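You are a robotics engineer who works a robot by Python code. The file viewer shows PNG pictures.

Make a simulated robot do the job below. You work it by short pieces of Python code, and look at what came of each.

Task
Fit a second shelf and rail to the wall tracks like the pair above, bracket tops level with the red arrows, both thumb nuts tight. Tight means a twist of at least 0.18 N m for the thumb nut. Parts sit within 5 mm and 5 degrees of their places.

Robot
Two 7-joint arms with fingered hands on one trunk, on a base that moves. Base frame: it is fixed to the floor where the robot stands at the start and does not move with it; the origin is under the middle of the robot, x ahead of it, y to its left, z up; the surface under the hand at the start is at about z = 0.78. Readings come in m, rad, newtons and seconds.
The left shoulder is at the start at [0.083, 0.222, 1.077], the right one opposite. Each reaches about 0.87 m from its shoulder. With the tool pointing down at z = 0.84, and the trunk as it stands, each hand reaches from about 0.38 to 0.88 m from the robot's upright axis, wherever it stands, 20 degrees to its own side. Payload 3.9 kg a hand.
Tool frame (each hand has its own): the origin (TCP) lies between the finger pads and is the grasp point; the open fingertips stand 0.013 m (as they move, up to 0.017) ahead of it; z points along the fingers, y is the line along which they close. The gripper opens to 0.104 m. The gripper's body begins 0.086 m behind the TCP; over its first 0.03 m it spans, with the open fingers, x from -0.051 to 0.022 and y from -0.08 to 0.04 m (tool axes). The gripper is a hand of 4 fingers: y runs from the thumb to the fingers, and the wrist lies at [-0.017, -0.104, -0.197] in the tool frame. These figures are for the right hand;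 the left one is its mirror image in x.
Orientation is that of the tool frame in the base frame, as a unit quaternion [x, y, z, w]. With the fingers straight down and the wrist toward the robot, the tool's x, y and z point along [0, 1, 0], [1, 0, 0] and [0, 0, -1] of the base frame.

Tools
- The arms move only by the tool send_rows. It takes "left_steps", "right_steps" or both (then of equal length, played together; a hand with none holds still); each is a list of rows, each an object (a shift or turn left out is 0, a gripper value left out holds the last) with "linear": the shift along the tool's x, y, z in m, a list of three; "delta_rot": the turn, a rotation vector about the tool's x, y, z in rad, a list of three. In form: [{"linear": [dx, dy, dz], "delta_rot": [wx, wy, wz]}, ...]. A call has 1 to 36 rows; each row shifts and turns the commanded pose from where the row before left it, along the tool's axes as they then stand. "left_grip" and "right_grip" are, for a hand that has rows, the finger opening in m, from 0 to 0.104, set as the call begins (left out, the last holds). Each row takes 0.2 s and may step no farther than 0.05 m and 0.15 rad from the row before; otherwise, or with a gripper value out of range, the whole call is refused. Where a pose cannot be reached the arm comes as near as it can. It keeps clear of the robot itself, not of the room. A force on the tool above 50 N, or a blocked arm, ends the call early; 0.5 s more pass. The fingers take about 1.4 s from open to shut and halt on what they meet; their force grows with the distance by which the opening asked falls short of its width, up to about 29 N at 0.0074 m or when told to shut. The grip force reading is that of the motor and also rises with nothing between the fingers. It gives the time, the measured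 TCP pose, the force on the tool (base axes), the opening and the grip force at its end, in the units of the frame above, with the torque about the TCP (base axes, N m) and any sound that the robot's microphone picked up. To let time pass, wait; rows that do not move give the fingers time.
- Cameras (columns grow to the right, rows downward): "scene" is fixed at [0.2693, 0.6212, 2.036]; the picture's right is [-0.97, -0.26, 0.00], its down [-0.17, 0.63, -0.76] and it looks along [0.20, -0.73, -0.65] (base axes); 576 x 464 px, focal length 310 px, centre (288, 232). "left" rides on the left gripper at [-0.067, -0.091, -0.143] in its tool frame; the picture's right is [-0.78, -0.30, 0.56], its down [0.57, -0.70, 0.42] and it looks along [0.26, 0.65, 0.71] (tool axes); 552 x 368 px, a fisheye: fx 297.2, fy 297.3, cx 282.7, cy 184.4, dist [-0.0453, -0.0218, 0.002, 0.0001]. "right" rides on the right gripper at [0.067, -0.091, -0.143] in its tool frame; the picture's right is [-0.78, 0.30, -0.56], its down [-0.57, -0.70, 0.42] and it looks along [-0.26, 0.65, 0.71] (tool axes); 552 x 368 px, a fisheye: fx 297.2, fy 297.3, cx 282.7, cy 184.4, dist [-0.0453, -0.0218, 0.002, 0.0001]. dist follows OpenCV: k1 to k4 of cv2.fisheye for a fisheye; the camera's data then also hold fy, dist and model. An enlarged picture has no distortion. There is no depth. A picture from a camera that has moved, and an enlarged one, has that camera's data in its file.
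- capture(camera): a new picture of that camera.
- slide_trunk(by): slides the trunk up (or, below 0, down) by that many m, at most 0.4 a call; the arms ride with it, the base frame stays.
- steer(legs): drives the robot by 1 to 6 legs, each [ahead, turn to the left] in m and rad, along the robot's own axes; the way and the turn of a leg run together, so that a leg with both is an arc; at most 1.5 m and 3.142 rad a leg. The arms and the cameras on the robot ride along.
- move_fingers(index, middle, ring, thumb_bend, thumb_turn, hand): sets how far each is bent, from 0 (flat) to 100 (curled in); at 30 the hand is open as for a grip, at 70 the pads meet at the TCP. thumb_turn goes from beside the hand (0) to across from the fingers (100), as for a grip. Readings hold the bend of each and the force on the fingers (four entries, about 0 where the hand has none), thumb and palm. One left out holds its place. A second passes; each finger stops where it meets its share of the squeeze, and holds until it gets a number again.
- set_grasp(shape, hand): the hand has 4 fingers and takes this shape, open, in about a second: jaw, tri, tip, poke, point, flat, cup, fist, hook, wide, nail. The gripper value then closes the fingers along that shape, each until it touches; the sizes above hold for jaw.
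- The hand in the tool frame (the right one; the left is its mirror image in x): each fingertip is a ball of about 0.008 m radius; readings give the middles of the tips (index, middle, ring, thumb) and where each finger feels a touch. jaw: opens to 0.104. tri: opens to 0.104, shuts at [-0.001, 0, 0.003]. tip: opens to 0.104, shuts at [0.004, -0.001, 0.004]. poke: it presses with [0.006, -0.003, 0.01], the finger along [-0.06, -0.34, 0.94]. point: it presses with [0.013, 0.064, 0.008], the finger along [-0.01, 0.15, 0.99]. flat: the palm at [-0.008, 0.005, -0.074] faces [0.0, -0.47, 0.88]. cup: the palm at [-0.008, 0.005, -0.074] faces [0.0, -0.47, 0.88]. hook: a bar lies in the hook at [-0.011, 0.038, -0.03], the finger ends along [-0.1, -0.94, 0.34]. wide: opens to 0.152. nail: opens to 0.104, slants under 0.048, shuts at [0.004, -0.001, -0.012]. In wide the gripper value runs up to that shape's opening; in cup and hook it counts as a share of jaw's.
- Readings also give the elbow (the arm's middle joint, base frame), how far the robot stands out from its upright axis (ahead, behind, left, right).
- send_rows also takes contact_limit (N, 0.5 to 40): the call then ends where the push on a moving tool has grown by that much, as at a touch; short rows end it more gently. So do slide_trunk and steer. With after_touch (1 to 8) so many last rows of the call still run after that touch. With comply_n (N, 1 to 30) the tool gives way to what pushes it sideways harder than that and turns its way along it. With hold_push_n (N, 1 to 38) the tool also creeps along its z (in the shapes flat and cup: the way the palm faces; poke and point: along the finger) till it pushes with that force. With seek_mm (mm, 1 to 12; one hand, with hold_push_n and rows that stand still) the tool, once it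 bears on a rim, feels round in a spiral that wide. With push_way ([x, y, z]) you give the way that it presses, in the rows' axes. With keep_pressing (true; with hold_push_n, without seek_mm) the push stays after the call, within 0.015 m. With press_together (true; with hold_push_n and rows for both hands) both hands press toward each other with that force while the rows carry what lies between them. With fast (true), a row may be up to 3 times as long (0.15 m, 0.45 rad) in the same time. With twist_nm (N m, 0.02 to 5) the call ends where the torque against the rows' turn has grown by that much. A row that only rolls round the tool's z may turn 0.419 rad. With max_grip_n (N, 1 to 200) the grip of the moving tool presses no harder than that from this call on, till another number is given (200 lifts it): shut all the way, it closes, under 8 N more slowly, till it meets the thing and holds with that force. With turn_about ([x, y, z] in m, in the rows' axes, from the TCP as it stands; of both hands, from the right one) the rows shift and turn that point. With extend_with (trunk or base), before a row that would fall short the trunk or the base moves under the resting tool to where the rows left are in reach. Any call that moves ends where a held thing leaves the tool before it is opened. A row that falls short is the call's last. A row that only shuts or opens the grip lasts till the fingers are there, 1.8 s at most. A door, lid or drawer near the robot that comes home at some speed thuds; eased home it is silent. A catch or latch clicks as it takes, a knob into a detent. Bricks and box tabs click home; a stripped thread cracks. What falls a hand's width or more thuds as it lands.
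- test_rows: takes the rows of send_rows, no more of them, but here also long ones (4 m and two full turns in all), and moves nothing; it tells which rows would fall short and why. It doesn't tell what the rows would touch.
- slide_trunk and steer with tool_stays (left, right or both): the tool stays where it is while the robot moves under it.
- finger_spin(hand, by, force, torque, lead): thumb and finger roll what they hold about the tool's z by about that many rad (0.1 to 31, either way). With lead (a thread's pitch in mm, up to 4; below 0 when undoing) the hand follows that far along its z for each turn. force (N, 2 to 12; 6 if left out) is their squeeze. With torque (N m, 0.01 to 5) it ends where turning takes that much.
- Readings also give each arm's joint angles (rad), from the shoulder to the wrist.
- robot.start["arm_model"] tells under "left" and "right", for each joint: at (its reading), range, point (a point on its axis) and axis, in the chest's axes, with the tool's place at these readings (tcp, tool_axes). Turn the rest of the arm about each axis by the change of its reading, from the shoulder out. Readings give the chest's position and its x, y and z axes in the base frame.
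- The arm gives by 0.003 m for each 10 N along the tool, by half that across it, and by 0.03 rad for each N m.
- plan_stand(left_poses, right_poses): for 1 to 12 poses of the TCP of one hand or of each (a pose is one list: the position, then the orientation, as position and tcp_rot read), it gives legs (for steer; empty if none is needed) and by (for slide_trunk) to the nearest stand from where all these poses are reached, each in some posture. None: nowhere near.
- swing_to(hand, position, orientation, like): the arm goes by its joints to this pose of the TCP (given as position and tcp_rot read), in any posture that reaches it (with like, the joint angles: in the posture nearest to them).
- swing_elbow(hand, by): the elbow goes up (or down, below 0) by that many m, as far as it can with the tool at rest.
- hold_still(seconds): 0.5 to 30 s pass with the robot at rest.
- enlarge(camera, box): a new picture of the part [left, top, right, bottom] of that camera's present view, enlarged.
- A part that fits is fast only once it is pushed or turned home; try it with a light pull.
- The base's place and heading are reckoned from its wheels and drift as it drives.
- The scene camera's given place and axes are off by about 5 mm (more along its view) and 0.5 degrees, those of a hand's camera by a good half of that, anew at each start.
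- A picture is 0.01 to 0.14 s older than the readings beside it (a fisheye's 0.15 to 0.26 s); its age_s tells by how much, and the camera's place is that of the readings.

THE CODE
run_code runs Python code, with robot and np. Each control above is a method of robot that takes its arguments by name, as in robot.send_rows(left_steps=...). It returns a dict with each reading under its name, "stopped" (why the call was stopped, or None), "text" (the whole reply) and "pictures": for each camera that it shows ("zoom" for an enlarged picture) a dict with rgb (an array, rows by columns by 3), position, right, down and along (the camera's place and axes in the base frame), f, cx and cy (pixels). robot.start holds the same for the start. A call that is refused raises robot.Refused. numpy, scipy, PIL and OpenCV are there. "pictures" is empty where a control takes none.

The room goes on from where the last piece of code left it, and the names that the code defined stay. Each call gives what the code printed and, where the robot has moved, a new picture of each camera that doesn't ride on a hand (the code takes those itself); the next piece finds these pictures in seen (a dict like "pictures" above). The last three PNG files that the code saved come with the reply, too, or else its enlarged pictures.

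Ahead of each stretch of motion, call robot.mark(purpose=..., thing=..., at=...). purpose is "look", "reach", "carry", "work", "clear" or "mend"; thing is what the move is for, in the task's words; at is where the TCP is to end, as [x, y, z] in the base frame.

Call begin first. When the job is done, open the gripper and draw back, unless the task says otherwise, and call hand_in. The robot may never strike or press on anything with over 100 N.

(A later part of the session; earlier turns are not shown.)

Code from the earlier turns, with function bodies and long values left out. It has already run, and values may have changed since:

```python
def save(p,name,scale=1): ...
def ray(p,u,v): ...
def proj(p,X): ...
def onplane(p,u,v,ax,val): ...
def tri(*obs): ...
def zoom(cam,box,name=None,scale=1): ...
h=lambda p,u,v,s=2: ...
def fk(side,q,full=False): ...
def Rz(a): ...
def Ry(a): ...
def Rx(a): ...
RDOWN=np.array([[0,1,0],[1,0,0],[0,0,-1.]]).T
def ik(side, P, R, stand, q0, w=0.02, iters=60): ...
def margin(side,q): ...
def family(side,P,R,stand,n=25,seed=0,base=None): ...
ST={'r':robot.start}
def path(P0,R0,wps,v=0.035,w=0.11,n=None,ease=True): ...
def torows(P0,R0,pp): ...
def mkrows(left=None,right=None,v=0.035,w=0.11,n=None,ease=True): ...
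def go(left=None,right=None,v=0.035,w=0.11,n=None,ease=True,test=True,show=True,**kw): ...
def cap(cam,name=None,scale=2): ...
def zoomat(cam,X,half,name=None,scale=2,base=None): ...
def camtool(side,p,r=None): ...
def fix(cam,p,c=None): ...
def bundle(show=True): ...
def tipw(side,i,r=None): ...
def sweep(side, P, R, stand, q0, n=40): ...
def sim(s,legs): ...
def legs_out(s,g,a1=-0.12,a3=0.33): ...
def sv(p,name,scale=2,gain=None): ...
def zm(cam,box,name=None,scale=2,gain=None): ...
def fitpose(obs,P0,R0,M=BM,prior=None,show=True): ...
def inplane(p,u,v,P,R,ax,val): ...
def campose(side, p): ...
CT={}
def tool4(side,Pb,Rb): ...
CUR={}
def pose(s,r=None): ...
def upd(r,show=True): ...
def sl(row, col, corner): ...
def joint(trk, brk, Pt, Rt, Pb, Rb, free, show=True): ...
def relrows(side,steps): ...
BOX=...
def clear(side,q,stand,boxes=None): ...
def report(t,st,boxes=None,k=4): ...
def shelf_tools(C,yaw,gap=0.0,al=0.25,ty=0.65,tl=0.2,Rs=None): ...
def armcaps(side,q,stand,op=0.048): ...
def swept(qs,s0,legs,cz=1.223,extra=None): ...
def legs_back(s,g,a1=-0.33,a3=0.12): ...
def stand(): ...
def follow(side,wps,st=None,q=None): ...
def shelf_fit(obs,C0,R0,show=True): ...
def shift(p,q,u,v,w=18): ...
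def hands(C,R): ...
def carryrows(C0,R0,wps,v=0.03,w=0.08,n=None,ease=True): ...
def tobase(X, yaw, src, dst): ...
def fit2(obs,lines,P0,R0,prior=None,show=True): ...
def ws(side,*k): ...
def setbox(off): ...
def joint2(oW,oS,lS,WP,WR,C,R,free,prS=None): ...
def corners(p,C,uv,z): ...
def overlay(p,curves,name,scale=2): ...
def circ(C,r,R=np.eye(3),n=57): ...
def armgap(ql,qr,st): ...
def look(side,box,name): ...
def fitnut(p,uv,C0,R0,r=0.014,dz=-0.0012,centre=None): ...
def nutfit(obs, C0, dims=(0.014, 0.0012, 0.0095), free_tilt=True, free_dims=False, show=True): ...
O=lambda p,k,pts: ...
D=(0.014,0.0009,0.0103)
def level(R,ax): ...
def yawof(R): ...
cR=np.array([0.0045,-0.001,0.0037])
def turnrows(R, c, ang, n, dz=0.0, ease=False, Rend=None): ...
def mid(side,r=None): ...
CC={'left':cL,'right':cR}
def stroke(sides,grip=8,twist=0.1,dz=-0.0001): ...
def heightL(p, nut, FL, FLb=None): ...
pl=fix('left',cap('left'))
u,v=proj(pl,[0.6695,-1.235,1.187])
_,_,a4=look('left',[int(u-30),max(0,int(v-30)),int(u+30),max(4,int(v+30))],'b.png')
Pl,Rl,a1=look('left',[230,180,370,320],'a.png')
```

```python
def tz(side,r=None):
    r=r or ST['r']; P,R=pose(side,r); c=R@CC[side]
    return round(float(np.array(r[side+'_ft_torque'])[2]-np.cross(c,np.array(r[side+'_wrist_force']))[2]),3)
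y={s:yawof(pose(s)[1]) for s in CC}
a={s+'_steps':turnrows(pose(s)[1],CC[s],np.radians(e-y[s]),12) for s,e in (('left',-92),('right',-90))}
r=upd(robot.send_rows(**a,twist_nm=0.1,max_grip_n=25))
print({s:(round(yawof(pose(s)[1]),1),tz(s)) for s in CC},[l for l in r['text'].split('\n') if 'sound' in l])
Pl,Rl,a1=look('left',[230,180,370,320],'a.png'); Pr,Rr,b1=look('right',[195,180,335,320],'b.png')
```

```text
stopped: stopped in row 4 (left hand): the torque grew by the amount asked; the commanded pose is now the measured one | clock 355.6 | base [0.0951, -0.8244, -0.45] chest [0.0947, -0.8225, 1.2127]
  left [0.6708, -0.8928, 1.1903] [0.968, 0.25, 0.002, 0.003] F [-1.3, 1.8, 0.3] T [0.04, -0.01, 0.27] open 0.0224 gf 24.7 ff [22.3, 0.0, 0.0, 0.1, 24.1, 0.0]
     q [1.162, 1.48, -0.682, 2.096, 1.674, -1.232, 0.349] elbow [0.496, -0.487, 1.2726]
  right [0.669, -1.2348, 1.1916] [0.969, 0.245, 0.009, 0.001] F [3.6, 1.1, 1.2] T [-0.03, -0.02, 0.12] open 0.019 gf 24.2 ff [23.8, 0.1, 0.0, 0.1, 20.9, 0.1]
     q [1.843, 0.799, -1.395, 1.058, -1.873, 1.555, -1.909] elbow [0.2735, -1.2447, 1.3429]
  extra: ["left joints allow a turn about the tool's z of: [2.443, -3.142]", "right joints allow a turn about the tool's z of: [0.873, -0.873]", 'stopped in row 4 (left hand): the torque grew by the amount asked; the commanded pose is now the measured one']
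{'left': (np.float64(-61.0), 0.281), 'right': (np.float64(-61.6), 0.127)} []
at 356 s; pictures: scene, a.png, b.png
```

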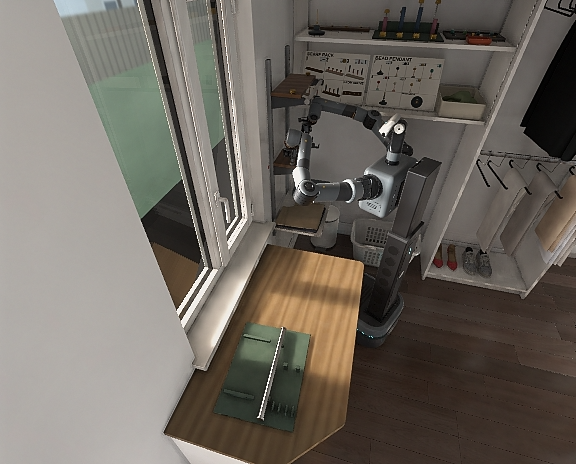

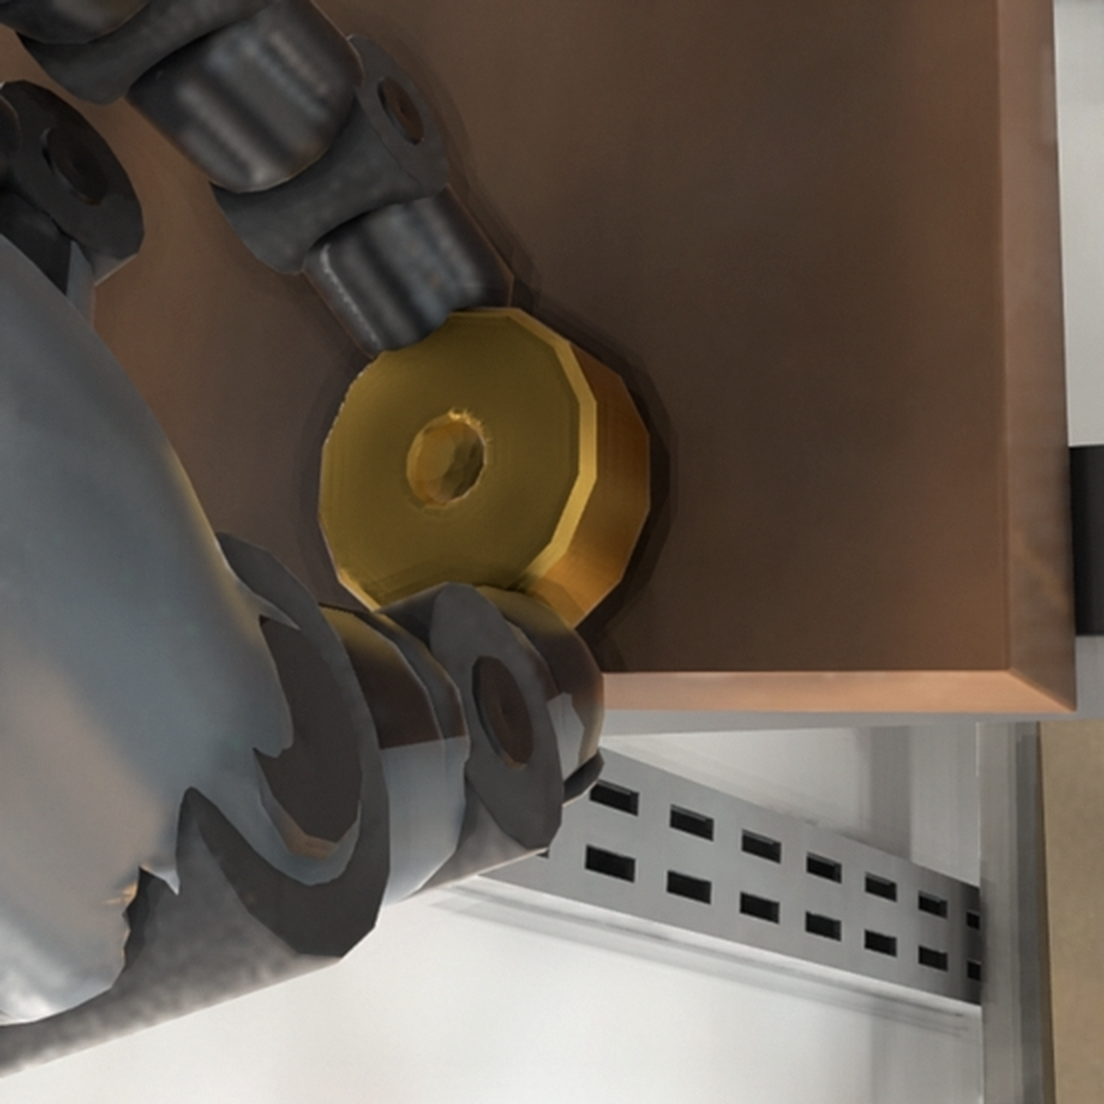

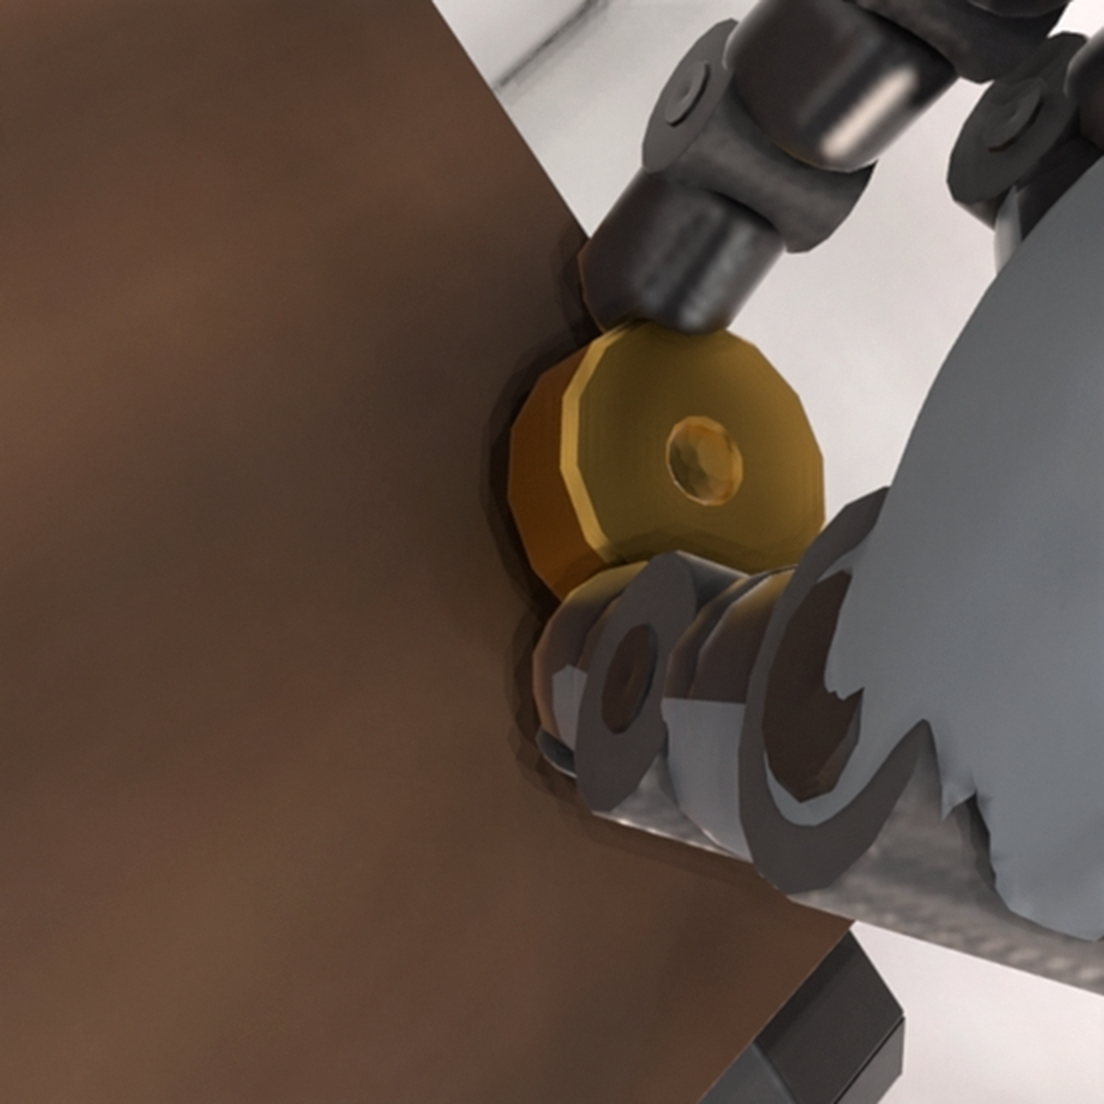

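```python
print(mid('right'),ST['r']['right_touch'])
yr=yawof(pose('right')[1])
r=upd(robot.send_rows(right_steps=turnrows(pose('right')[1],np.array([0.0035,-0.0015,0.0037]),np.radians(-92-yr),10),twist_nm=0.15))
print({s:(round(yawof(pose(s)[1]),1),tz(s)) for s in CC},[l for l in r['text'].split('\n') if 'sound' in l],r['right_touch'])
Pr,Rr,b1=look('right',[195,180,335,320],'b.png')
```

```text
[ 0.0018 -0.0015  0.0032] [[0.0054, 0.0124, 0.0041], None, None, [-0.0019, -0.0154, 0.0022]]
stopped: stopped in row 6 (right hand): the torque grew by the amount asked; the commanded pose is now the measured one | clock 358.1 | base [0.0951, -0.8244, -0.45] chest [0.0951, -0.8224, 1.2127]
  left [0.6703, -0.8929, 1.1903] [0.967, 0.254, 0.0, 0.003] F [-0.8, 1.2, 0.6] T [-0.03, -0.01, 0.28] open 0.0223 gf 24.8 ff [22.6, 0.0, 0.0, 0.0, 23.9, 0.0]
     q [1.164, 1.482, -0.682, 2.101, 1.67, -1.232, 0.363] elbow [0.4935, -0.4894, 1.2757]
  right [0.669, -1.2346, 1.192] [0.994, 0.109, 0.008, 0.006] F [4.3, 0.9, -0.5] T [0.01, -0.02, 0.18] open 0.0189 gf 24.7 ff [24.1, 0.0, 0.0, 0.1, 22.4, 0.1]
     q [1.88, 0.682, -1.433, 0.911, -1.897, 1.698, -1.712] elbow [0.2948, -1.2177, 1.3453]
  extra: ["right joints allow a turn about the tool's z of: [0.524, -1.222]", 'stopped in row 6 (right hand): the torque grew by the amount asked; the commanded pose is now the measured one']
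{'left': (np.float64(-60.6), 0.287), 'right': (np.float64(-77.5), 0.184)} [] [[0.0054, 0.0123, 0.0041], None, None, [0.0, -0.0148, 0.0016]]
at 358 s; pictures: scene, b.png
```

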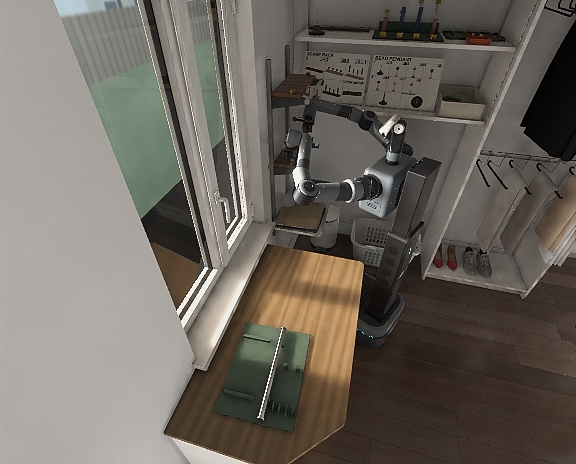

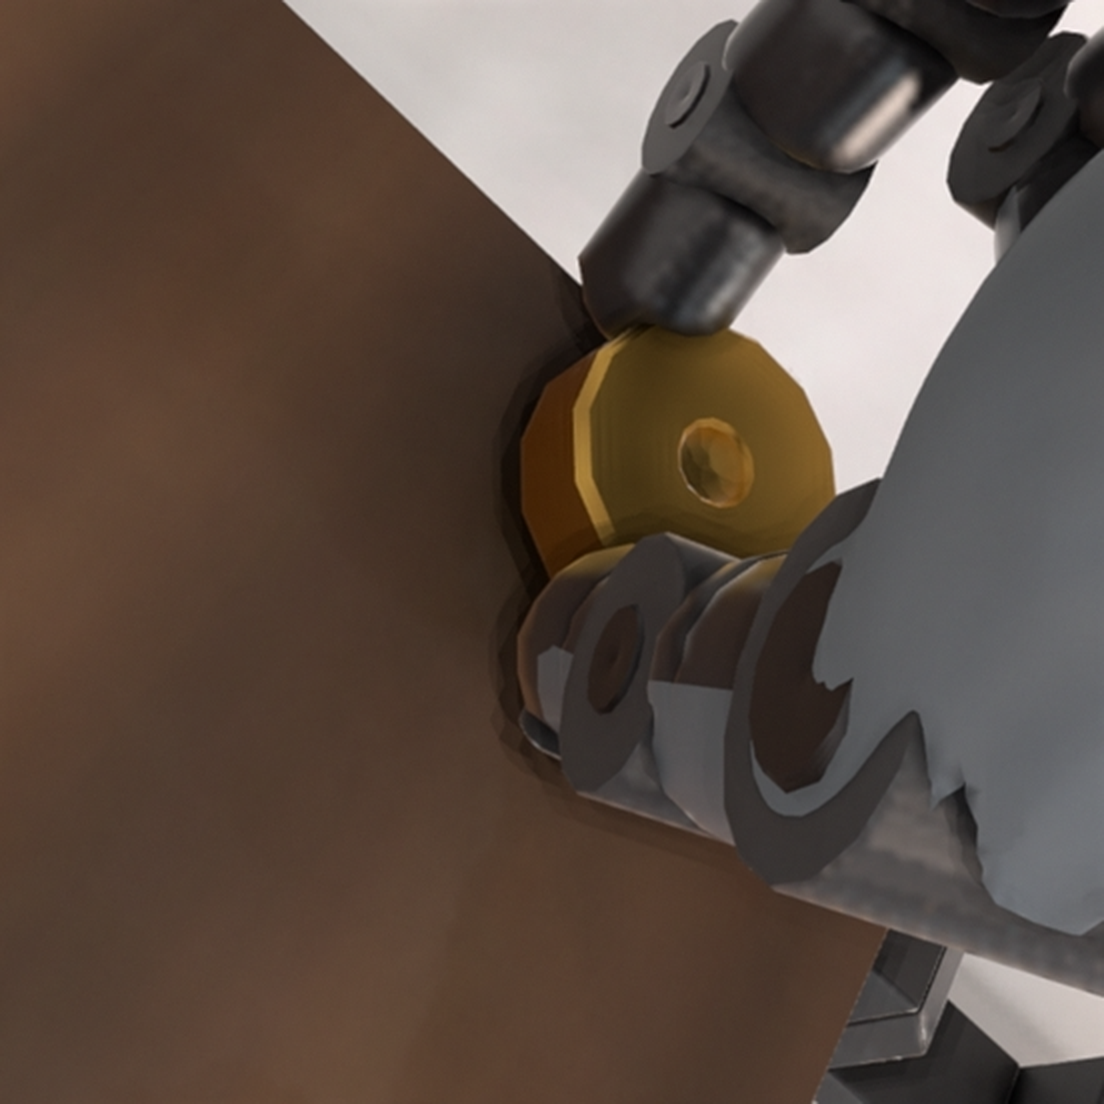

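```python
ob=O(b1,'c',[(716,462)])+O(b1,'t',[(599,348),(573,411),(577,490),(762,347),(806,399),(833,464)])+O(b1,'b',[(546,386),(520,448),(523,523)])
CR,AR=nutfit(ob,onplane(*h(b1,716,462),2,Pr[2]-0.001),D,free_tilt=False); print('tool',(Rr.T@(CR-Pr)).round(4),Pr,Rr[:,2])
for z in (-0.001,0,0.001,0.002):
    o,d=ray(*h(b1,716,462)); o=Rr.T@(o-Pr); d=Rr.T@d; print(z,(o+d*(z-o[2])/d[2]).round(4))
print(ST['r']['right_fingertips'])
pl=fix('left',cap('left')); u,v=proj(pl,[0.6695,-1.235,1.187]); print(u,v)
_,_,a4=look('left',[int(u-30),max(0,int(v-30)),int(u+30),max(4,int(v+30))],'b.png')
```

```text
top [ 0.6696 -1.235   1.1926] axis [-0. -0.  1.] dims [0.0009 0.0103] res [0.6  0.59 0.15 0.43 0.11 0.27 0.41 0.36 0.17 0.62]
tool [-0.0012 -0.0008 -0.0019] [ 0.671  -1.2355  1.1907] [ 0.0165 -0.0093 -0.9998]
-0.001 [-0.0013  0.0002 -0.001 ]
0 [-0.0018  0.0009  0.    ]
0.001 [-0.0023  0.0015  0.001 ]
0.002 [-0.0028  0.0021  0.002 ]
[[0.0077, 0.0149, 0.0036], [-0.0114, -0.0013, -0.0563], [-0.0304, -0.0039, -0.0636], [-0.0006, -0.0201, 0.0017]]
317.57799048918685 -11.82998645865112
at 358 s; pictures: b.png
```

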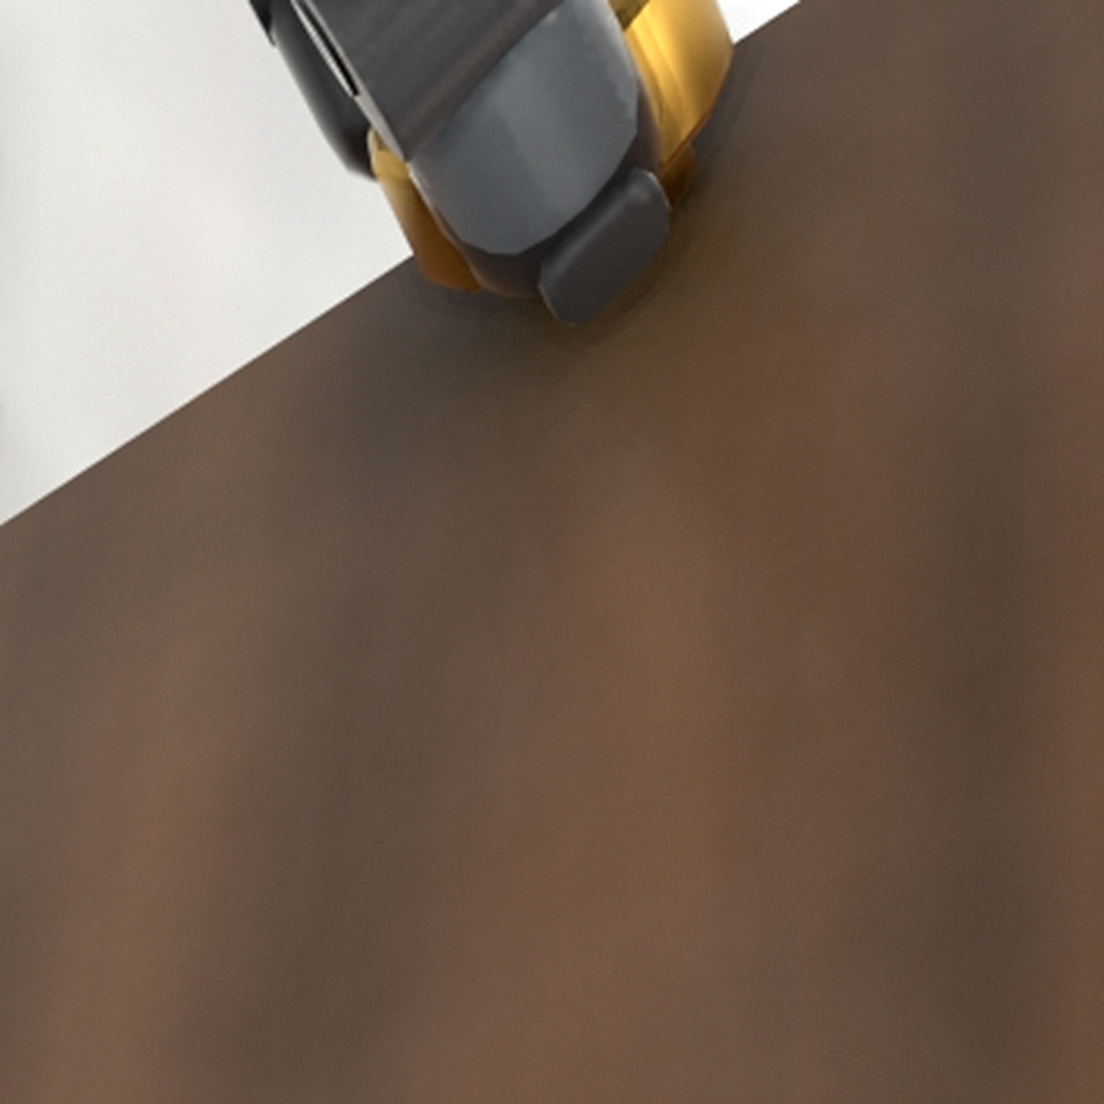

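```python
def attool(p,uv,P,R,z):
    o,d=ray(*h(p,*uv)); o=R.T@(o-P); d=R.T@d; return o+d*(z-o[2])/d[2]
now=attool(b1,(716,462),Pr,Rr,0.001); good=attool(b1,(666,439),Pr,Rr,0.001); print(now.round(4),good.round(4))
N=Pr+Rr@(now-good+cR); RR3=Rz(np.radians(-35))@RDOWN
CUR['right']=(Pr,Rr)
G=N-RR3@cR+[0,0,-0.0006]; print((G-Pr).round(4))
rows=[{},{}]+mkrows(None,[(G,RR3)],n=6)['right_steps']
robot.mark(purpose='work',thing='right thumb nut',at=G.round(3).tolist())
r=upd(robot.send_rows(right_steps=rows,left_steps=[{}]*len(rows),right_grip=0.042,left_grip=0.042,fast=True),False)
r=upd(robot.send_rows(right_steps=[{}],right_grip=0.0,max_grip_n=25)); print(r['right_touch'],tz('right'))
Pr,Rr,b1=look('right',[195,180,335,320],'b.png')
```

```text
[-0.0023  0.0015  0.001 ] [0.003  0.0006 0.001 ]
[-0.0025 -0.0043 -0.0006]
stopped: None | clock 364.3 | base [0.0951, -0.8244, -0.45] chest [0.0934, -0.8233, 1.2124]
  left [0.6706, -0.8922, 1.1911] [0.968, 0.251, 0.001, 0.002] F [0.3, -0.5, 1.4] T [0.02, -0.04, 0.0] open 0.043 gf 0.1 ff [0.1, 0.1, 0.0, 0.0, 0.1, 0.0]
     q [1.162, 1.48, -0.681, 2.096, 1.677, -1.234, 0.351] elbow [0.4934, -0.4875, 1.2729]
  right [0.6666, -1.2379, 1.1912] [0.889, 0.457, 0.004, 0.001] F [1.6, 1.0, -0.4] T [-0.03, 0.03, -0.15] open 0.0194 gf 24.7 ff [23.9, 0.0, 0.0, 0.1, 23.5, 0.1]
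     q [1.756, 0.939, -1.316, 1.171, -1.77, 1.332, -2.335] elbow [0.2434, -1.2794, 1.3321]
  extra: ["right joints allow a turn about the tool's z of: [1.222, -0.524]"]
[[0.0082, 0.0124, 0.0042], None, None, [-0.0004, -0.0147, 0.0026]] -0.145
at 364 s; pictures: scene, b.png
```

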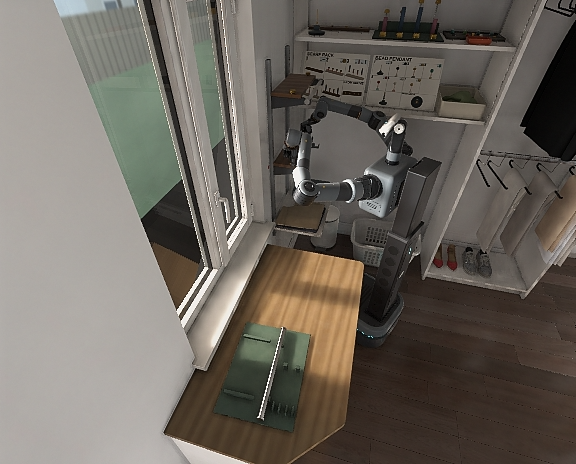

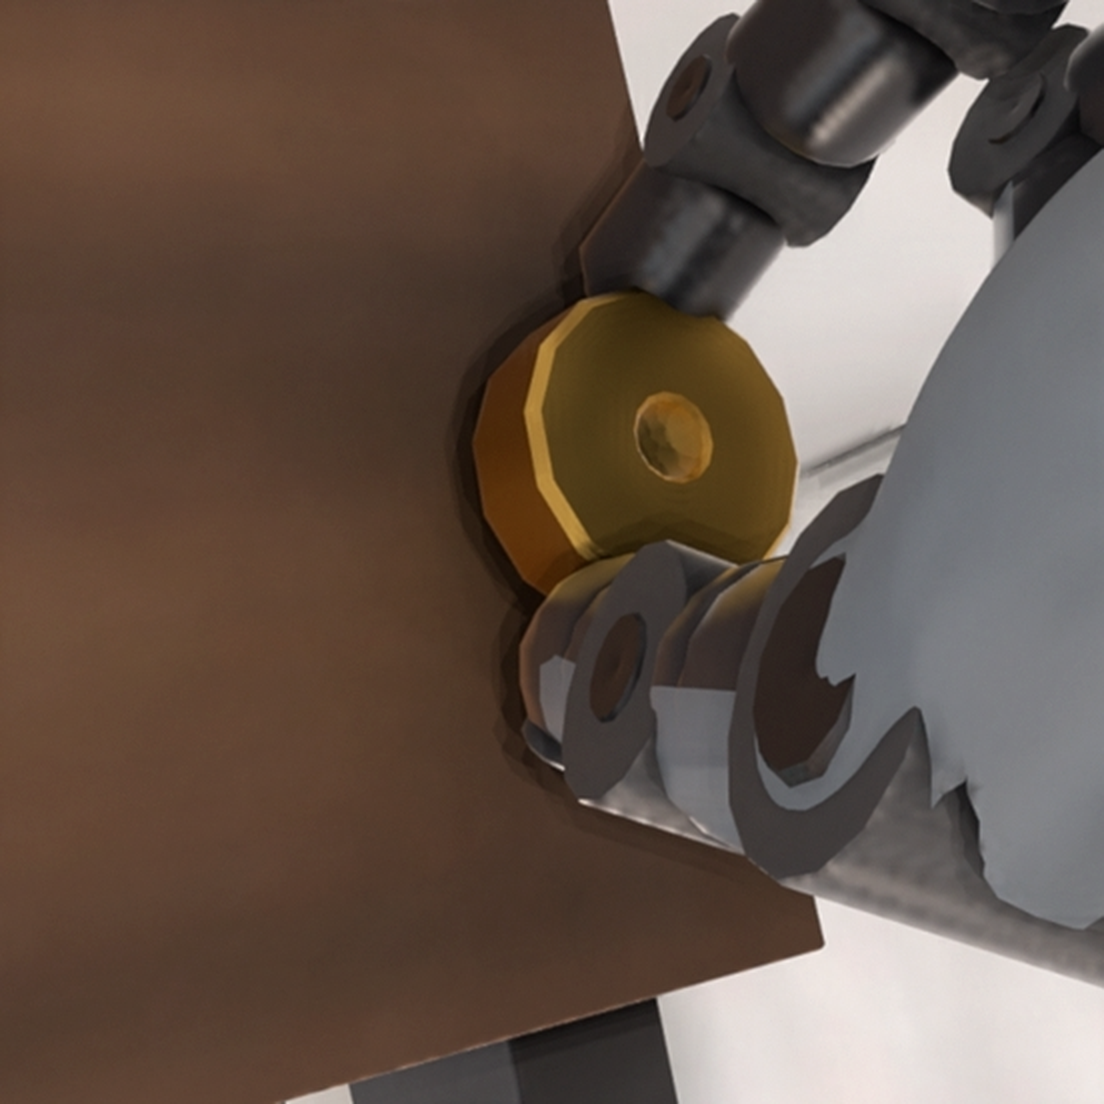

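```python
r=upd(robot.send_rows(right_steps=turnrows(pose('right')[1],np.array([0.004,-0.001,0.0037]),np.radians(-45),15),twist_nm=0.41))
print({s:(round(yawof(pose(s)[1]),1),tz(s)) for s in CC},[l for l in r['text'].split('\n') if 'sound' in l],r['right_touch'])
Pr,Rr,b1=look('right',[195,180,335,320],'b.png')
```

```text
stopped: stopped in row 15 (right hand): the torque grew by the amount asked; the commanded pose is now the measured one | clock 370.1 | base [0.0951, -0.8244, -0.45] chest [0.0931, -0.8242, 1.2128]
  left [0.6697, -0.8927, 1.1922] [0.968, 0.251, 0.002, 0.002] F [0.2, 0.6, -0.1] T [-0.01, 0.01, 0.0] open 0.043 gf 0.1 ff [0.0, 0.1, 0.1, 0.1, 0.0, 0.0]
     q [1.162, 1.48, -0.681, 2.096, 1.677, -1.234, 0.351] elbow [0.4934, -0.4875, 1.2729]
  right [0.6629, -1.236, 1.1906] [0.992, 0.129, 0.003, 0.002] F [1.4, -1.9, 0.3] T [-0.01, -0.06, 0.43] open 0.0168 gf 24.4 ff [30.8, 0.0, 0.1, 0.0, 30.1, 0.1]
     q [1.873, 0.712, -1.428, 0.948, -1.888, 1.686, -1.745] elbow [0.2912, -1.2253, 1.3499]
  extra: ["right joints allow a turn about the tool's z of: [0.524, -1.222]", 'stopped in row 15 (right hand): the torque grew by the amount asked; the commanded pose is now the measured one']
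{'left': (np.float64(-60.9), 0.003), 'right': (np.float64(-75.2), 0.441)} [] [[0.0069, 0.0119, 0.0034], None, None, [0.0021, -0.0157, 0.0028]]
at 370 s; pictures: scene, b.png
```

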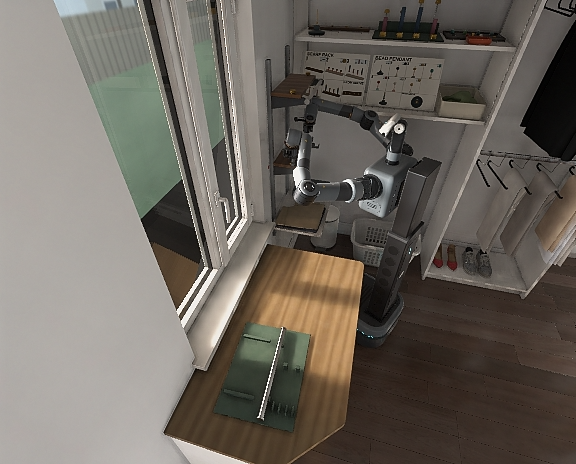

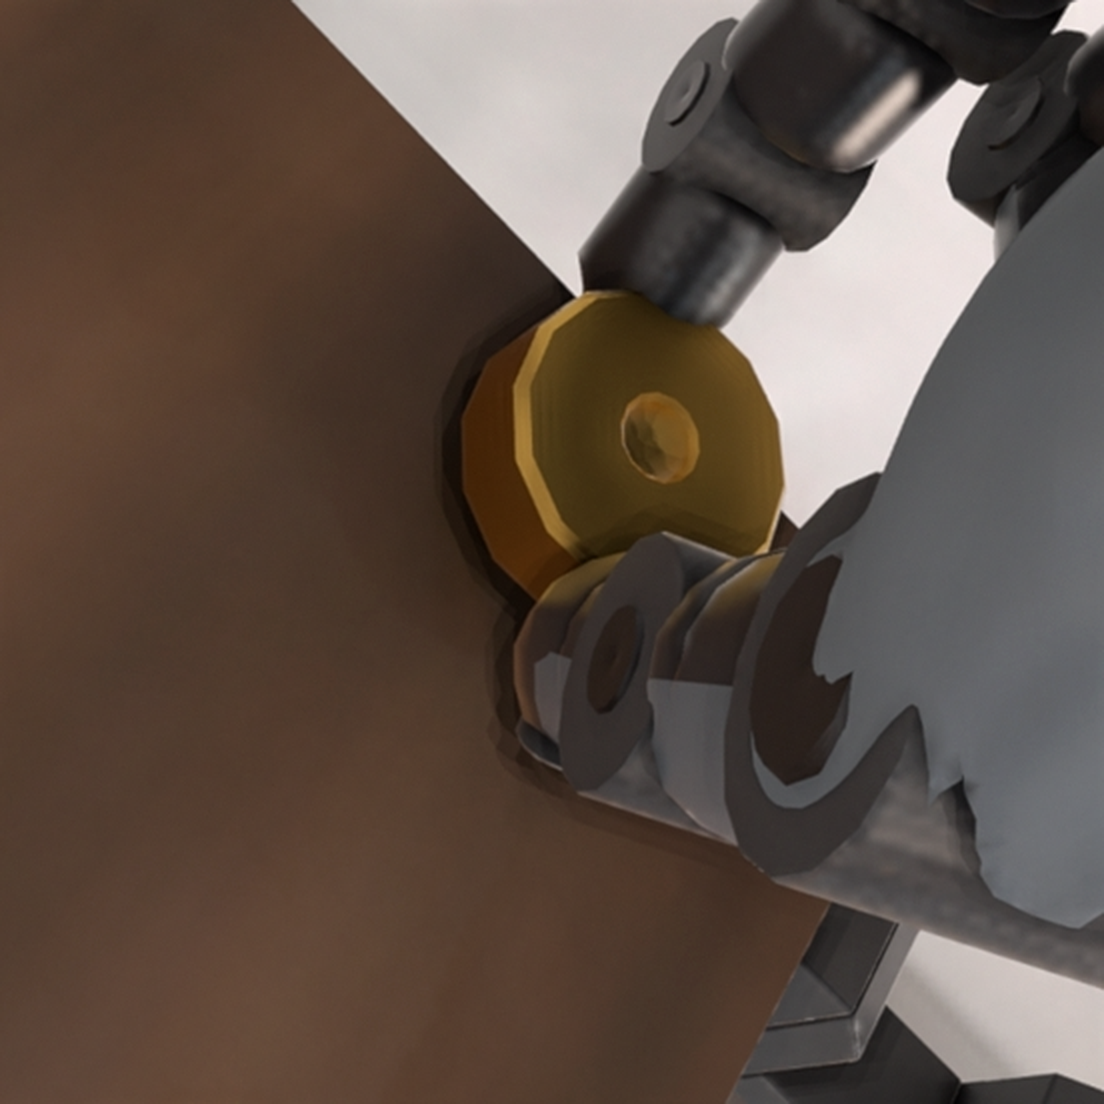

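```python
print([l for l in ST['r']['text'].split('\n') if not l.startswith(('left','right'))])
def Rp(yaw,pitch): return Rz(yaw)@Ry(-pitch)@RDOWN
print(Rp(0,1.0).round(2))
RAILT=np.array([0.476,0.085,0.812]); RAILW=np.array([0.594,-1.065,1.147])
NB={k:v for k,v in BOX.items() if k not in('studL','studR')}
def chain(side,q,st,poses):
    mm=9; emax=0
    for i in range(len(poses)-1):
        for PP,RR in path(*poses[i],[poses[i+1]],0.02,0.08,None,False):
            q,e,W=ik(side,PP,RR,st,q); mm=min(mm,margin(side,q).min()); emax=max(emax,e)
    return q,round(mm,2),round(emax,4)
def rel(P,R,src,dst): X,_=tobase(P,0,src,dst); return X,Rz(dst[2]-src[2])@R
s0=stand()
for side in ('right','left'):
  for T in ([(-0.05,-0.02,0.1),(-0.05,0.05,0.0)] if side=='right' else [(-0.05,-0.1,0)]):
    T=(*T,1.215); q=np.array(ST['r'][side+'_joint angles'])
    P0,R0=rel(*pose(side),s0,T); Rg=Rp(0.066,0)
    qg,m1,e1=chain(side,q,T,[(P0,R0),(RAILT+[0,0,0.12],Rg),(RAILT,Rg)])
    print(side,T,'grasp',qg.round(2),m1,e1)
    for Wd in [(0.0,-0.85,-0.35),(-0.05,-0.85,-0.3),(-0.05,-0.8,-0.45),(0.04,-0.83,-0.45)]:
      Wd=(*Wd,1.215)
      for pit in (45,60):
        Rw=Rp(0.008,np.radians(pit)); P1,R1=rel(RAILW+[-0.06,0,0.05],Rw,Wd,T)
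        qt,m2,e2=chain(side,qg,T,[(RAILT,Rg),(RAILT+[0,0,0.08],Rg),(P1,R1)])
        qw,m3,e3=chain(side,qt,Wd,[(RAILW+[-0.06,0,0.05],Rw),(RAILW+[0,0,0.04],Rw),(RAILW,Rw)])
        print('   ',Wd[:3],pit,m2,e2,m3,e3,qw.round(2),[c for c in clear(side,qw,Wd,NB) if c[1] not in('tips','knuck')][:1])
```

```text
['clock: 370.1', 'trunk travel left (down, up): [-0.665, 0.275]', 'robot x, y, heading: [0.0951, -0.8244, -0.45]', 'stands out: [0.737, 0.244, 0.544, 0.348]', 'chest position: [0.0931, -0.8242, 1.2128]', 'chest axes: [[0.8997, -0.4366, -0.0006], [0.4366, 0.8997, 0.0004], [0.0003, -0.0006, 1.0]]', 'stopped in row 15 (right hand): the torque grew by the amount asked; the commanded pose is now the measured one']
[[ 0.    0.54  0.84]
 [ 1.    0.    0.  ]
 [ 0.    0.84 -0.54]]
right (-0.05, -0.02, 0.1, 1.215) grasp [ 1.42  0.46 -1.68  1.49 -2.36  1.11 -1.45] 0.34 0.0
    (0.0, -0.85, -0.35) 45 0.2 0.0 0.02 0.0012 [ 1.71  1.12 -1.5   2.05 -2.84  0.87 -1.45] [(0.012, 'elbow', 'closet')]
    (0.0, -0.85, -0.35) 60 0.02 0.0428 0.02 0.043 [ 2.62  0.09 -2.55  2.03 -2.84  1.26  0.09] [(0.07, 'palm', 'shelf')]
    (-0.05, -0.85, -0.3) 45 0.19 0.0 0.02 0.0 [ 1.7   1.07 -1.52  1.89 -2.84  0.81 -1.48] [(0.027, 'elbow', 'closet')]
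    (-0.05, -0.85, -0.3) 60 0.02 0.0428 0.02 0.0561 [ 2.51  0.19 -2.55  1.9  -2.84  1.19 -0.01] [(0.073, 'palm', 'shelf')]
    (-0.05, -0.8, -0.45) 45 0.19 0.0 0.03 0.0 [ 1.67  0.94 -1.46  1.72 -2.83  0.63 -1.56] [(0.056, 'palm', 'shelf')]
    (-0.05, -0.8, -0.45) 60 0.02 0.0744 0.02 0.0011 [ 0.59  0.26 -0.26  1.71 -2.84  0.47 -2.98] [(0.063, 'thumb', 'shelf')]
    (0.04, -0.83, -0.45) 45 0.2 0.0 0.02 0.0029 [ 1.69  1.12 -1.46  2.11 -2.84  0.84 -1.48] [(0.018, 'elbow', 'closet')]
    (0.04, -0.83, -0.45) 60 0.02 0.0822 0.02 0.051 [ 2.72 -0.09 -2.55  2.08 -2.84  1.3   0.27] [(0.069, 'palm', 'shelf')]
right (-0.05, 0.05, 0.0, 1.215) grasp [ 1.39  0.55 -1.67  1.59 -2.4   1.05 -1.52] 0.34 0.0
    (0.0, -0.85, -0.35) 45 0.2 0.0 0.02 0.0002 [ 1.68  1.12 -1.47  2.05 -2.84  0.87 -1.48] [(0.011, 'elbow', 'closet')]
    (0.0, -0.85, -0.35) 60 0.02 0.0605 0.02 0.043 [ 2.62  0.09 -2.55  2.03 -2.84  1.26  0.09] [(0.07, 'palm', 'shelf')]
    (-0.05, -0.85, -0.3) 45 0.19 0.0 0.03 0.0 [ 1.66  1.08 -1.47  1.89 -2.84  0.81 -1.51] [(0.025, 'elbow', 'closet')]
    (-0.05, -0.85, -0.3) 60 0.02 0.0608 0.02 0.0561 [ 2.51  0.19 -2.55  1.9  -2.84  1.19 -0.01] [(0.073, 'palm', 'shelf')]
    (-0.05, -0.8, -0.45) 45 0.2 0.0 0.04 0.0 [ 1.63  0.94 -1.43  1.72 -2.82  0.63 -1.6 ] [(0.056, 'palm', 'shelf')]
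    (-0.05, -0.8, -0.45) 60 0.02 0.0574 0.02 0.0006 [ 0.59  0.26 -0.26  1.71 -2.84  0.47 -2.98] [(0.063, 'thumb', 'shelf')]
    (0.04, -0.83, -0.45) 45 0.21 0.0 0.02 0.0015 [ 1.66  1.12 -1.43  2.11 -2.84  0.84 -1.5 ] [(0.017, 'elbow', 'closet')]
    (0.04, -0.83, -0.45) 60 0.02 0.0778 0.02 0.0265 [ 0.33  0.23 -0.25  2.08 -2.84  0.61 -2.98] [(0.064, 'thumb', 'shelf')]
left (-0.05, -0.1, 0, 1.215) grasp [ 0.6   1.12 -1.23  2.04  0.26 -1.05  1.48] 0.17 0.0
    (0.0, -0.85, -0.35) 45 0.02 0.0165 0.03 0.0 [ 1.55  0.65 -1.55  1.89  0.23 -1.84  1.91] [(0.056, 'palm', 'shelf')]
    (0.0, -0.85, -0.35) 60 0.02 0.0021 0.06 0.0 [ 1.15  0.49 -1.31  1.74 -0.46 -1.82  1.61] [(0.063, 'thumb', 'shelf')]
    (-0.05, -0.85, -0.3) 45 0.13 0.0 0.17 0.0 [ 1.34  0.52 -1.32  1.66 -0.01 -1.69  1.67] [(0.056, 'palm', 'shelf')]
    (-0.05, -0.85, -0.3) 60 0.14 0.0 0.19 0.0 [ 1.29  0.49 -1.41  1.6  -0.32 -1.69  1.74] [(0.063, 'thumb', 'shelf')]
    (-0.05, -0.8, -0.45) 45 0.07 0.0 0.11 0.0 [ 1.33  0.57 -1.31  1.63  0.01 -1.75  1.69] [(0.056, 'palm', 'shelf')]
    (-0.05, -0.8, -0.45) 60 0.08 0.0 0.12 0.0 [ 1.28  0.55 -1.4   1.57 -0.29 -1.76  1.75] [(0.063, 'thumb', 'shelf')]
    (0.04, -0.83, -0.45) 45 0.02 0.0118 0.06 0.0 [ 1.96  0.68 -1.91  2.06  0.64 -1.85  2.28] [(0.056, 'palm', 'shelf')]
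    (0.04, -0.83, -0.45) 60 0.02 0.0103 0.06 0.0 [ 0.9   0.38 -1.1   1.78 -0.76 -1.83  1.38] [(0.063, 'thumb', 'shelf')]
at 370 s; pictures: none, as the robot has not moved
```

```python
for side,T in (('right',(-0.05,-0.03,0.05)),('left',(-0.03,-0.12,-0.05))):
    T=(*T,1.215); q=np.array(ST['r'][side+'_joint angles'])
    P0,R0=rel(*pose(side),s0,T); Rg=Rp(0.066,0)
    qg,m1,e1=chain(side,q,T,[(P0,R0),(RAILT+[0,0,0.12],Rg),(RAILT,Rg)])
    print(side,T,'grasp',qg.round(2),m1,e1)
    for Wd in [(0.0,-0.80,-0.4),(0.0,-0.80,-0.3),(-0.04,-0.82,-0.3),(-0.04,-0.80,-0.2),(0.0,-0.86,-0.25),(0.03,-0.78,-0.45)]:
      Wd=(*Wd,1.215)
      for pit in (35,):
        Rw=Rp(0.008,np.radians(pit)); P1,R1=rel(RAILW+[-0.06,0,0.05],Rw,Wd,T)
        qt,m2,e2=chain(side,qg,T,[(RAILT,Rg),(RAILT+[0,0,0.08],Rg),(P1,R1)])
        qw,m3,e3=chain(side,qt,Wd,[(RAILW+[-0.06,0,0.05],Rw),(RAILW+[0,0,0.04],Rw),(RAILW,Rw)])
        print('   ',Wd[:3],pit,m2,e2,m3,e3,qw.round(2),[c for c in clear(side,qt,Wd,NB) if c[1] not in('tips','knuck')][:1],[c for c in clear(side,qw,Wd,NB) if c[1] not in('tips','knuck')][:1])
```

```text
right (-0.05, -0.03, 0.05, 1.215) grasp [ 1.43  0.36 -1.67  1.41 -2.34  1.09 -1.49] 0.34 0.0
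    (0.0, -0.8, -0.4) 35 0.45 0.0 0.42 0.0 [ 1.73  1.14 -1.5   1.86 -2.44  0.65 -1.82] [(0.04, 'elbow', 'closet')] [(0.048, 'palm', 'shelf')]
    (0.0, -0.8, -0.3) 35 0.37 0.0 0.41 0.0 [ 1.73  1.3  -1.53  1.96 -2.46  0.67 -1.79] [(0.036, 'elbow', 'closet')] [(0.047, 'elbow', 'closet')]
    (-0.04, -0.82, -0.3) 35 0.5 0.0 0.41 0.0 [ 1.73  1.15 -1.51  1.8  -2.45  0.68 -1.81] [(0.029, 'elbow', 'closet')] [(0.046, 'elbow', 'closet')]
    (-0.04, -0.8, -0.2) 35 0.42 0.0 0.42 0.0 [ 1.72  1.36 -1.55  1.89 -2.44  0.65 -1.82] [(0.04, 'elbow', 'closet')] [(0.048, 'palm', 'shelf')]
    (0.0, -0.86, -0.25) 35 0.31 0.0 0.36 0.0 [ 1.77  1.24 -1.52  2.02 -2.5   0.84 -1.68] [(-0.01, 'elbow', 'closet')] [(0.005, 'elbow', 'closet')]
    (0.03, -0.78, -0.45) 35 0.41 0.0 0.43 0.0 [ 1.73  1.19 -1.49  1.92 -2.43  0.62 -1.84] [(0.054, 'elbow', 'closet')] [(0.048, 'palm', 'shelf')]
left (-0.03, -0.12, -0.05, 1.215) grasp [ 0.47  1.26 -1.19  2.13  0.21 -1.01  1.54] 0.09 0.0
    (0.0, -0.8, -0.4) 35 0.02 0.0025 0.06 0.0 [ 1.56  0.57 -1.44  1.75  0.41 -1.81  1.84] [(0.116, 'thumb', 'shelf')] [(0.049, 'palm', 'shelf')]
    (0.0, -0.8, -0.3) 35 0.02 0.0 0.07 0.0 [ 1.44  0.36 -1.29  1.6   0.22 -1.79  1.67] [(0.116, 'thumb', 'shelf')] [(0.049, 'palm', 'shelf')]
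    (-0.04, -0.82, -0.3) 35 0.11 0.0 0.16 0.0 [ 1.42  0.43 -1.27  1.57  0.21 -1.7   1.63] [(0.116, 'thumb', 'shelf')] [(0.049, 'palm', 'shelf')]
    (-0.04, -0.8, -0.2) 35 0.16 0.0 0.25 0.0 [ 1.5   0.23 -1.3   1.37  0.24 -1.61  1.63] [(0.116, 'thumb', 'shelf')] [(0.049, 'palm', 'shelf')]
    (0.0, -0.86, -0.25) 35 0.02 0.0014 0.06 0.0 [ 1.42  0.5  -1.3   1.79  0.24 -1.79  1.68] [(0.116, 'thumb', 'shelf')] [(0.049, 'palm', 'shelf')]
    (0.03, -0.78, -0.45) 35 0.02 0.0024 0.06 0.0 [ 1.74  0.59 -1.61  1.82  0.62 -1.83  2.02] [(0.116, 'thumb', 'shelf')] [(0.049, 'palm', 'shelf')]
at 370 s; pictures: none, as the robot has not moved
```

```python
WALLR=np.array([0.02,-0.78,-0.43]); TABR=np.array([-0.04,-0.03,0.05])
BOX['nutL']=(np.array([0.652,-0.909,1.1755]),np.array([0.680,-0.881,1.191])); BOX['nutR']=(np.array([0.655,-1.249,1.1755]),np.array([0.684,-1.221,1.191]))
st=stand(); PL,RL=pose('left'); PR,RR=pose('right')
IL,yl=tobase([0.60,-0.77,1.24],np.radians(-62),WALLR,st); print(IL,np.degrees(yl))
wl=[(PL+[-0.002,0.002,0.022],RL),(IL,Rz(yl)@RDOWN)]
wr=[(np.array([0.648,-1.237,1.207]),Rp(np.radians(-70),0)),(np.array([0.612,-1.218,1.218]),Rp(np.radians(-55),0)),(np.array([0.565,-1.165,1.23]),Rp(np.radians(-35),0))]
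NB={k:v for k,v in BOX.items() if k not in('shelf','studL','studR','brL','brR','nutL','nutR')}
qq={}
for s,w in (('left',wl),('right',wr)):
    q=np.array(ST['r'][s+'_joint angles']); out=[]
    for P,R in path(*pose(s),w,0.015,0.08):
        q,e,W=ik(s,P,R,st,q); out.append(clear(s,q,st,NB)[0])
    qq[s]=q; print(s,q.round(2),out)
legs=legs_back(np.array(st[:3]),TABR,a1=-0.30,a3=0.10); print(legs,swept(qq,st[:3],legs,cz=st[3]))
# what the idle left camera will see at the rail stand
Ri=Rp(np.radians(-62),0); Pi=np.array([0.60,-0.77,1.24]); pc=dict(pl); B=Ri@CT['left'][1]; pc['position']=Pi+Ri@CT['left'][0]; pc['right'],pc['down'],pc['along']=B.T
print([np.round(proj(pc,X)) for X in ([0.594,-0.88,1.147],[0.594,-1.0,1.147],[0.594,-1.25,1.147],[0.54,-0.88,1.2])])
```

```text
[ 0.6752 -0.826   1.24  ] -63.145915590261644
left [ 1.14  1.66 -0.56  2.03  1.93 -1.3   0.14] [(0.035, 'knuck', 'trkL'), (0.036, 'knuck', 'trkL'), (0.035, 'knuck', 'trkL'), (0.033, 'knuck', 'trkL'), (0.032, 'knuck', 'trkL'), (0.03, 'knuck', 'trkL'), (0.03, 'knuck', 'trkL'), (0.032, 'knuck', 'trkL')]
right [ 1.85  1.16 -1.27  1.64 -1.7   1.51 -2.09] [(0.037, 'barrel', 'upBrR'), (0.029, 'barrel', 'upBrR'), (0.021, 'barrel', 'upBrR'), (0.017, 'barrel', 'upBrR'), (0.017, 'barrel', 'upBrR'), (0.02, 'barrel', 'upBrR'), (0.027, 'barrel', 'upBrR'), (0.035, 'barrel', 'upBrR'), (0.039, 'elbow', 'closet'), (0.036, 'elbow', 'closet'), (0.034, 'elbow', 'closet'), (0.033, 'elbow', 'closet')]
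[[-0.3, -1.0525], [-0.6186, 0.0], [0.1, 1.5525]] [(0.025, ('left', 'barrel', 'upBrL')), (0.032, ('left', 'knuck', 'trkL')), (0.032, ('left', 'neck', 'upBrL')), (0.033, ('right', 'elbow', 'closet')), (0.034, ('left', 'tips', 'nutL'))]
[array([351., 159.]), array([348.,  78.]), array([340.,  -5.]), array([386., 114.])]
at 370 s; pictures: none, as the robot has not moved
```

```python
IL,yl=tobase([0.57,-0.765,1.24],np.radians(-60),WALLR,st); print(IL)
wl=[(PL+[-0.001,0.001,0.022],RL),(IL,Rz(yl)@RDOWN)]
a=mkrows(wl,wr,0.02,0.11)
a={k:[{},{}]+v for k,v in a.items()}
print(robot.test_rows(**a)['text'][:40])
robot.mark(purpose='clear',thing='thumb nuts',at=[0.565,-1.165,1.23])
r=upd(robot.send_rows(**a,right_grip=0.06,left_grip=0.06))
print([l for l in r['text'].split('\n') if 'sound' in l])
pl=fix('left',cap('left')); pr=fix('right',cap('right'))
u,v=proj(pl,[0.666,-0.8945,1.183]); _,_,c1=look('left',[int(u-55),int(v-55),int(u+55),int(v+55)],'a.png')
u,v=proj(pr,[0.6695,-1.235,1.183]); _,_,c2=look('right',[int(u-55),int(v-55),int(u+55),int(v+55)],'b.png')
u,v=proj(pl,[0.6695,-1.235,1.183]); print(u,v); _,_,c3=look('left',[int(u-30),max(0,int(v-30)),int(u+30),max(2,int(v+30))],'c.png')
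```

```text
[ 0.6453 -0.8204  1.24  ]
every row is in reach
left fingertips at
stopped: None | clock 374.0 | base [0.0951, -0.8244, -0.45] chest [0.0931, -0.8236, 1.2115]
  left [0.6462, -0.8208, 1.2405] [0.968, 0.25, 0.002, 0.001] F [0.3, -0.6, -0.1] T [-0.01, 0.0, 0.02] open 0.06 gf 0.1 ff [0.1, 0.1, 0.1, 0.0, 0.0, 0.0]
     q [1.098, 1.765, -0.506, 2.14, 1.974, -1.243, 0.211] elbow [0.4342, -0.4414, 1.3104]
  right [0.5683, -1.1644, 1.2323] [0.889, 0.458, 0.0, 0.0] F [-0.9, -0.2, 0.3] T [-0.01, 0.0, -0.01] open 0.0608 gf 0.1 ff [0.0, 0.0, 0.0, 0.1, 0.0, 0.0]
     q [1.848, 1.143, -1.26, 1.618, -1.705, 1.518, -2.1] elbow [0.1875, -1.2976, 1.3618]
  extra: ["left joints allow a turn about the tool's z of: [1.571, -3.142]", "right joints allow a turn about the tool's z of: [1.745, -0.698]"]
[]
320.06128497859044 1.709483744601215
at 374 s; pictures: scene, a.png, b.png, c.png
```

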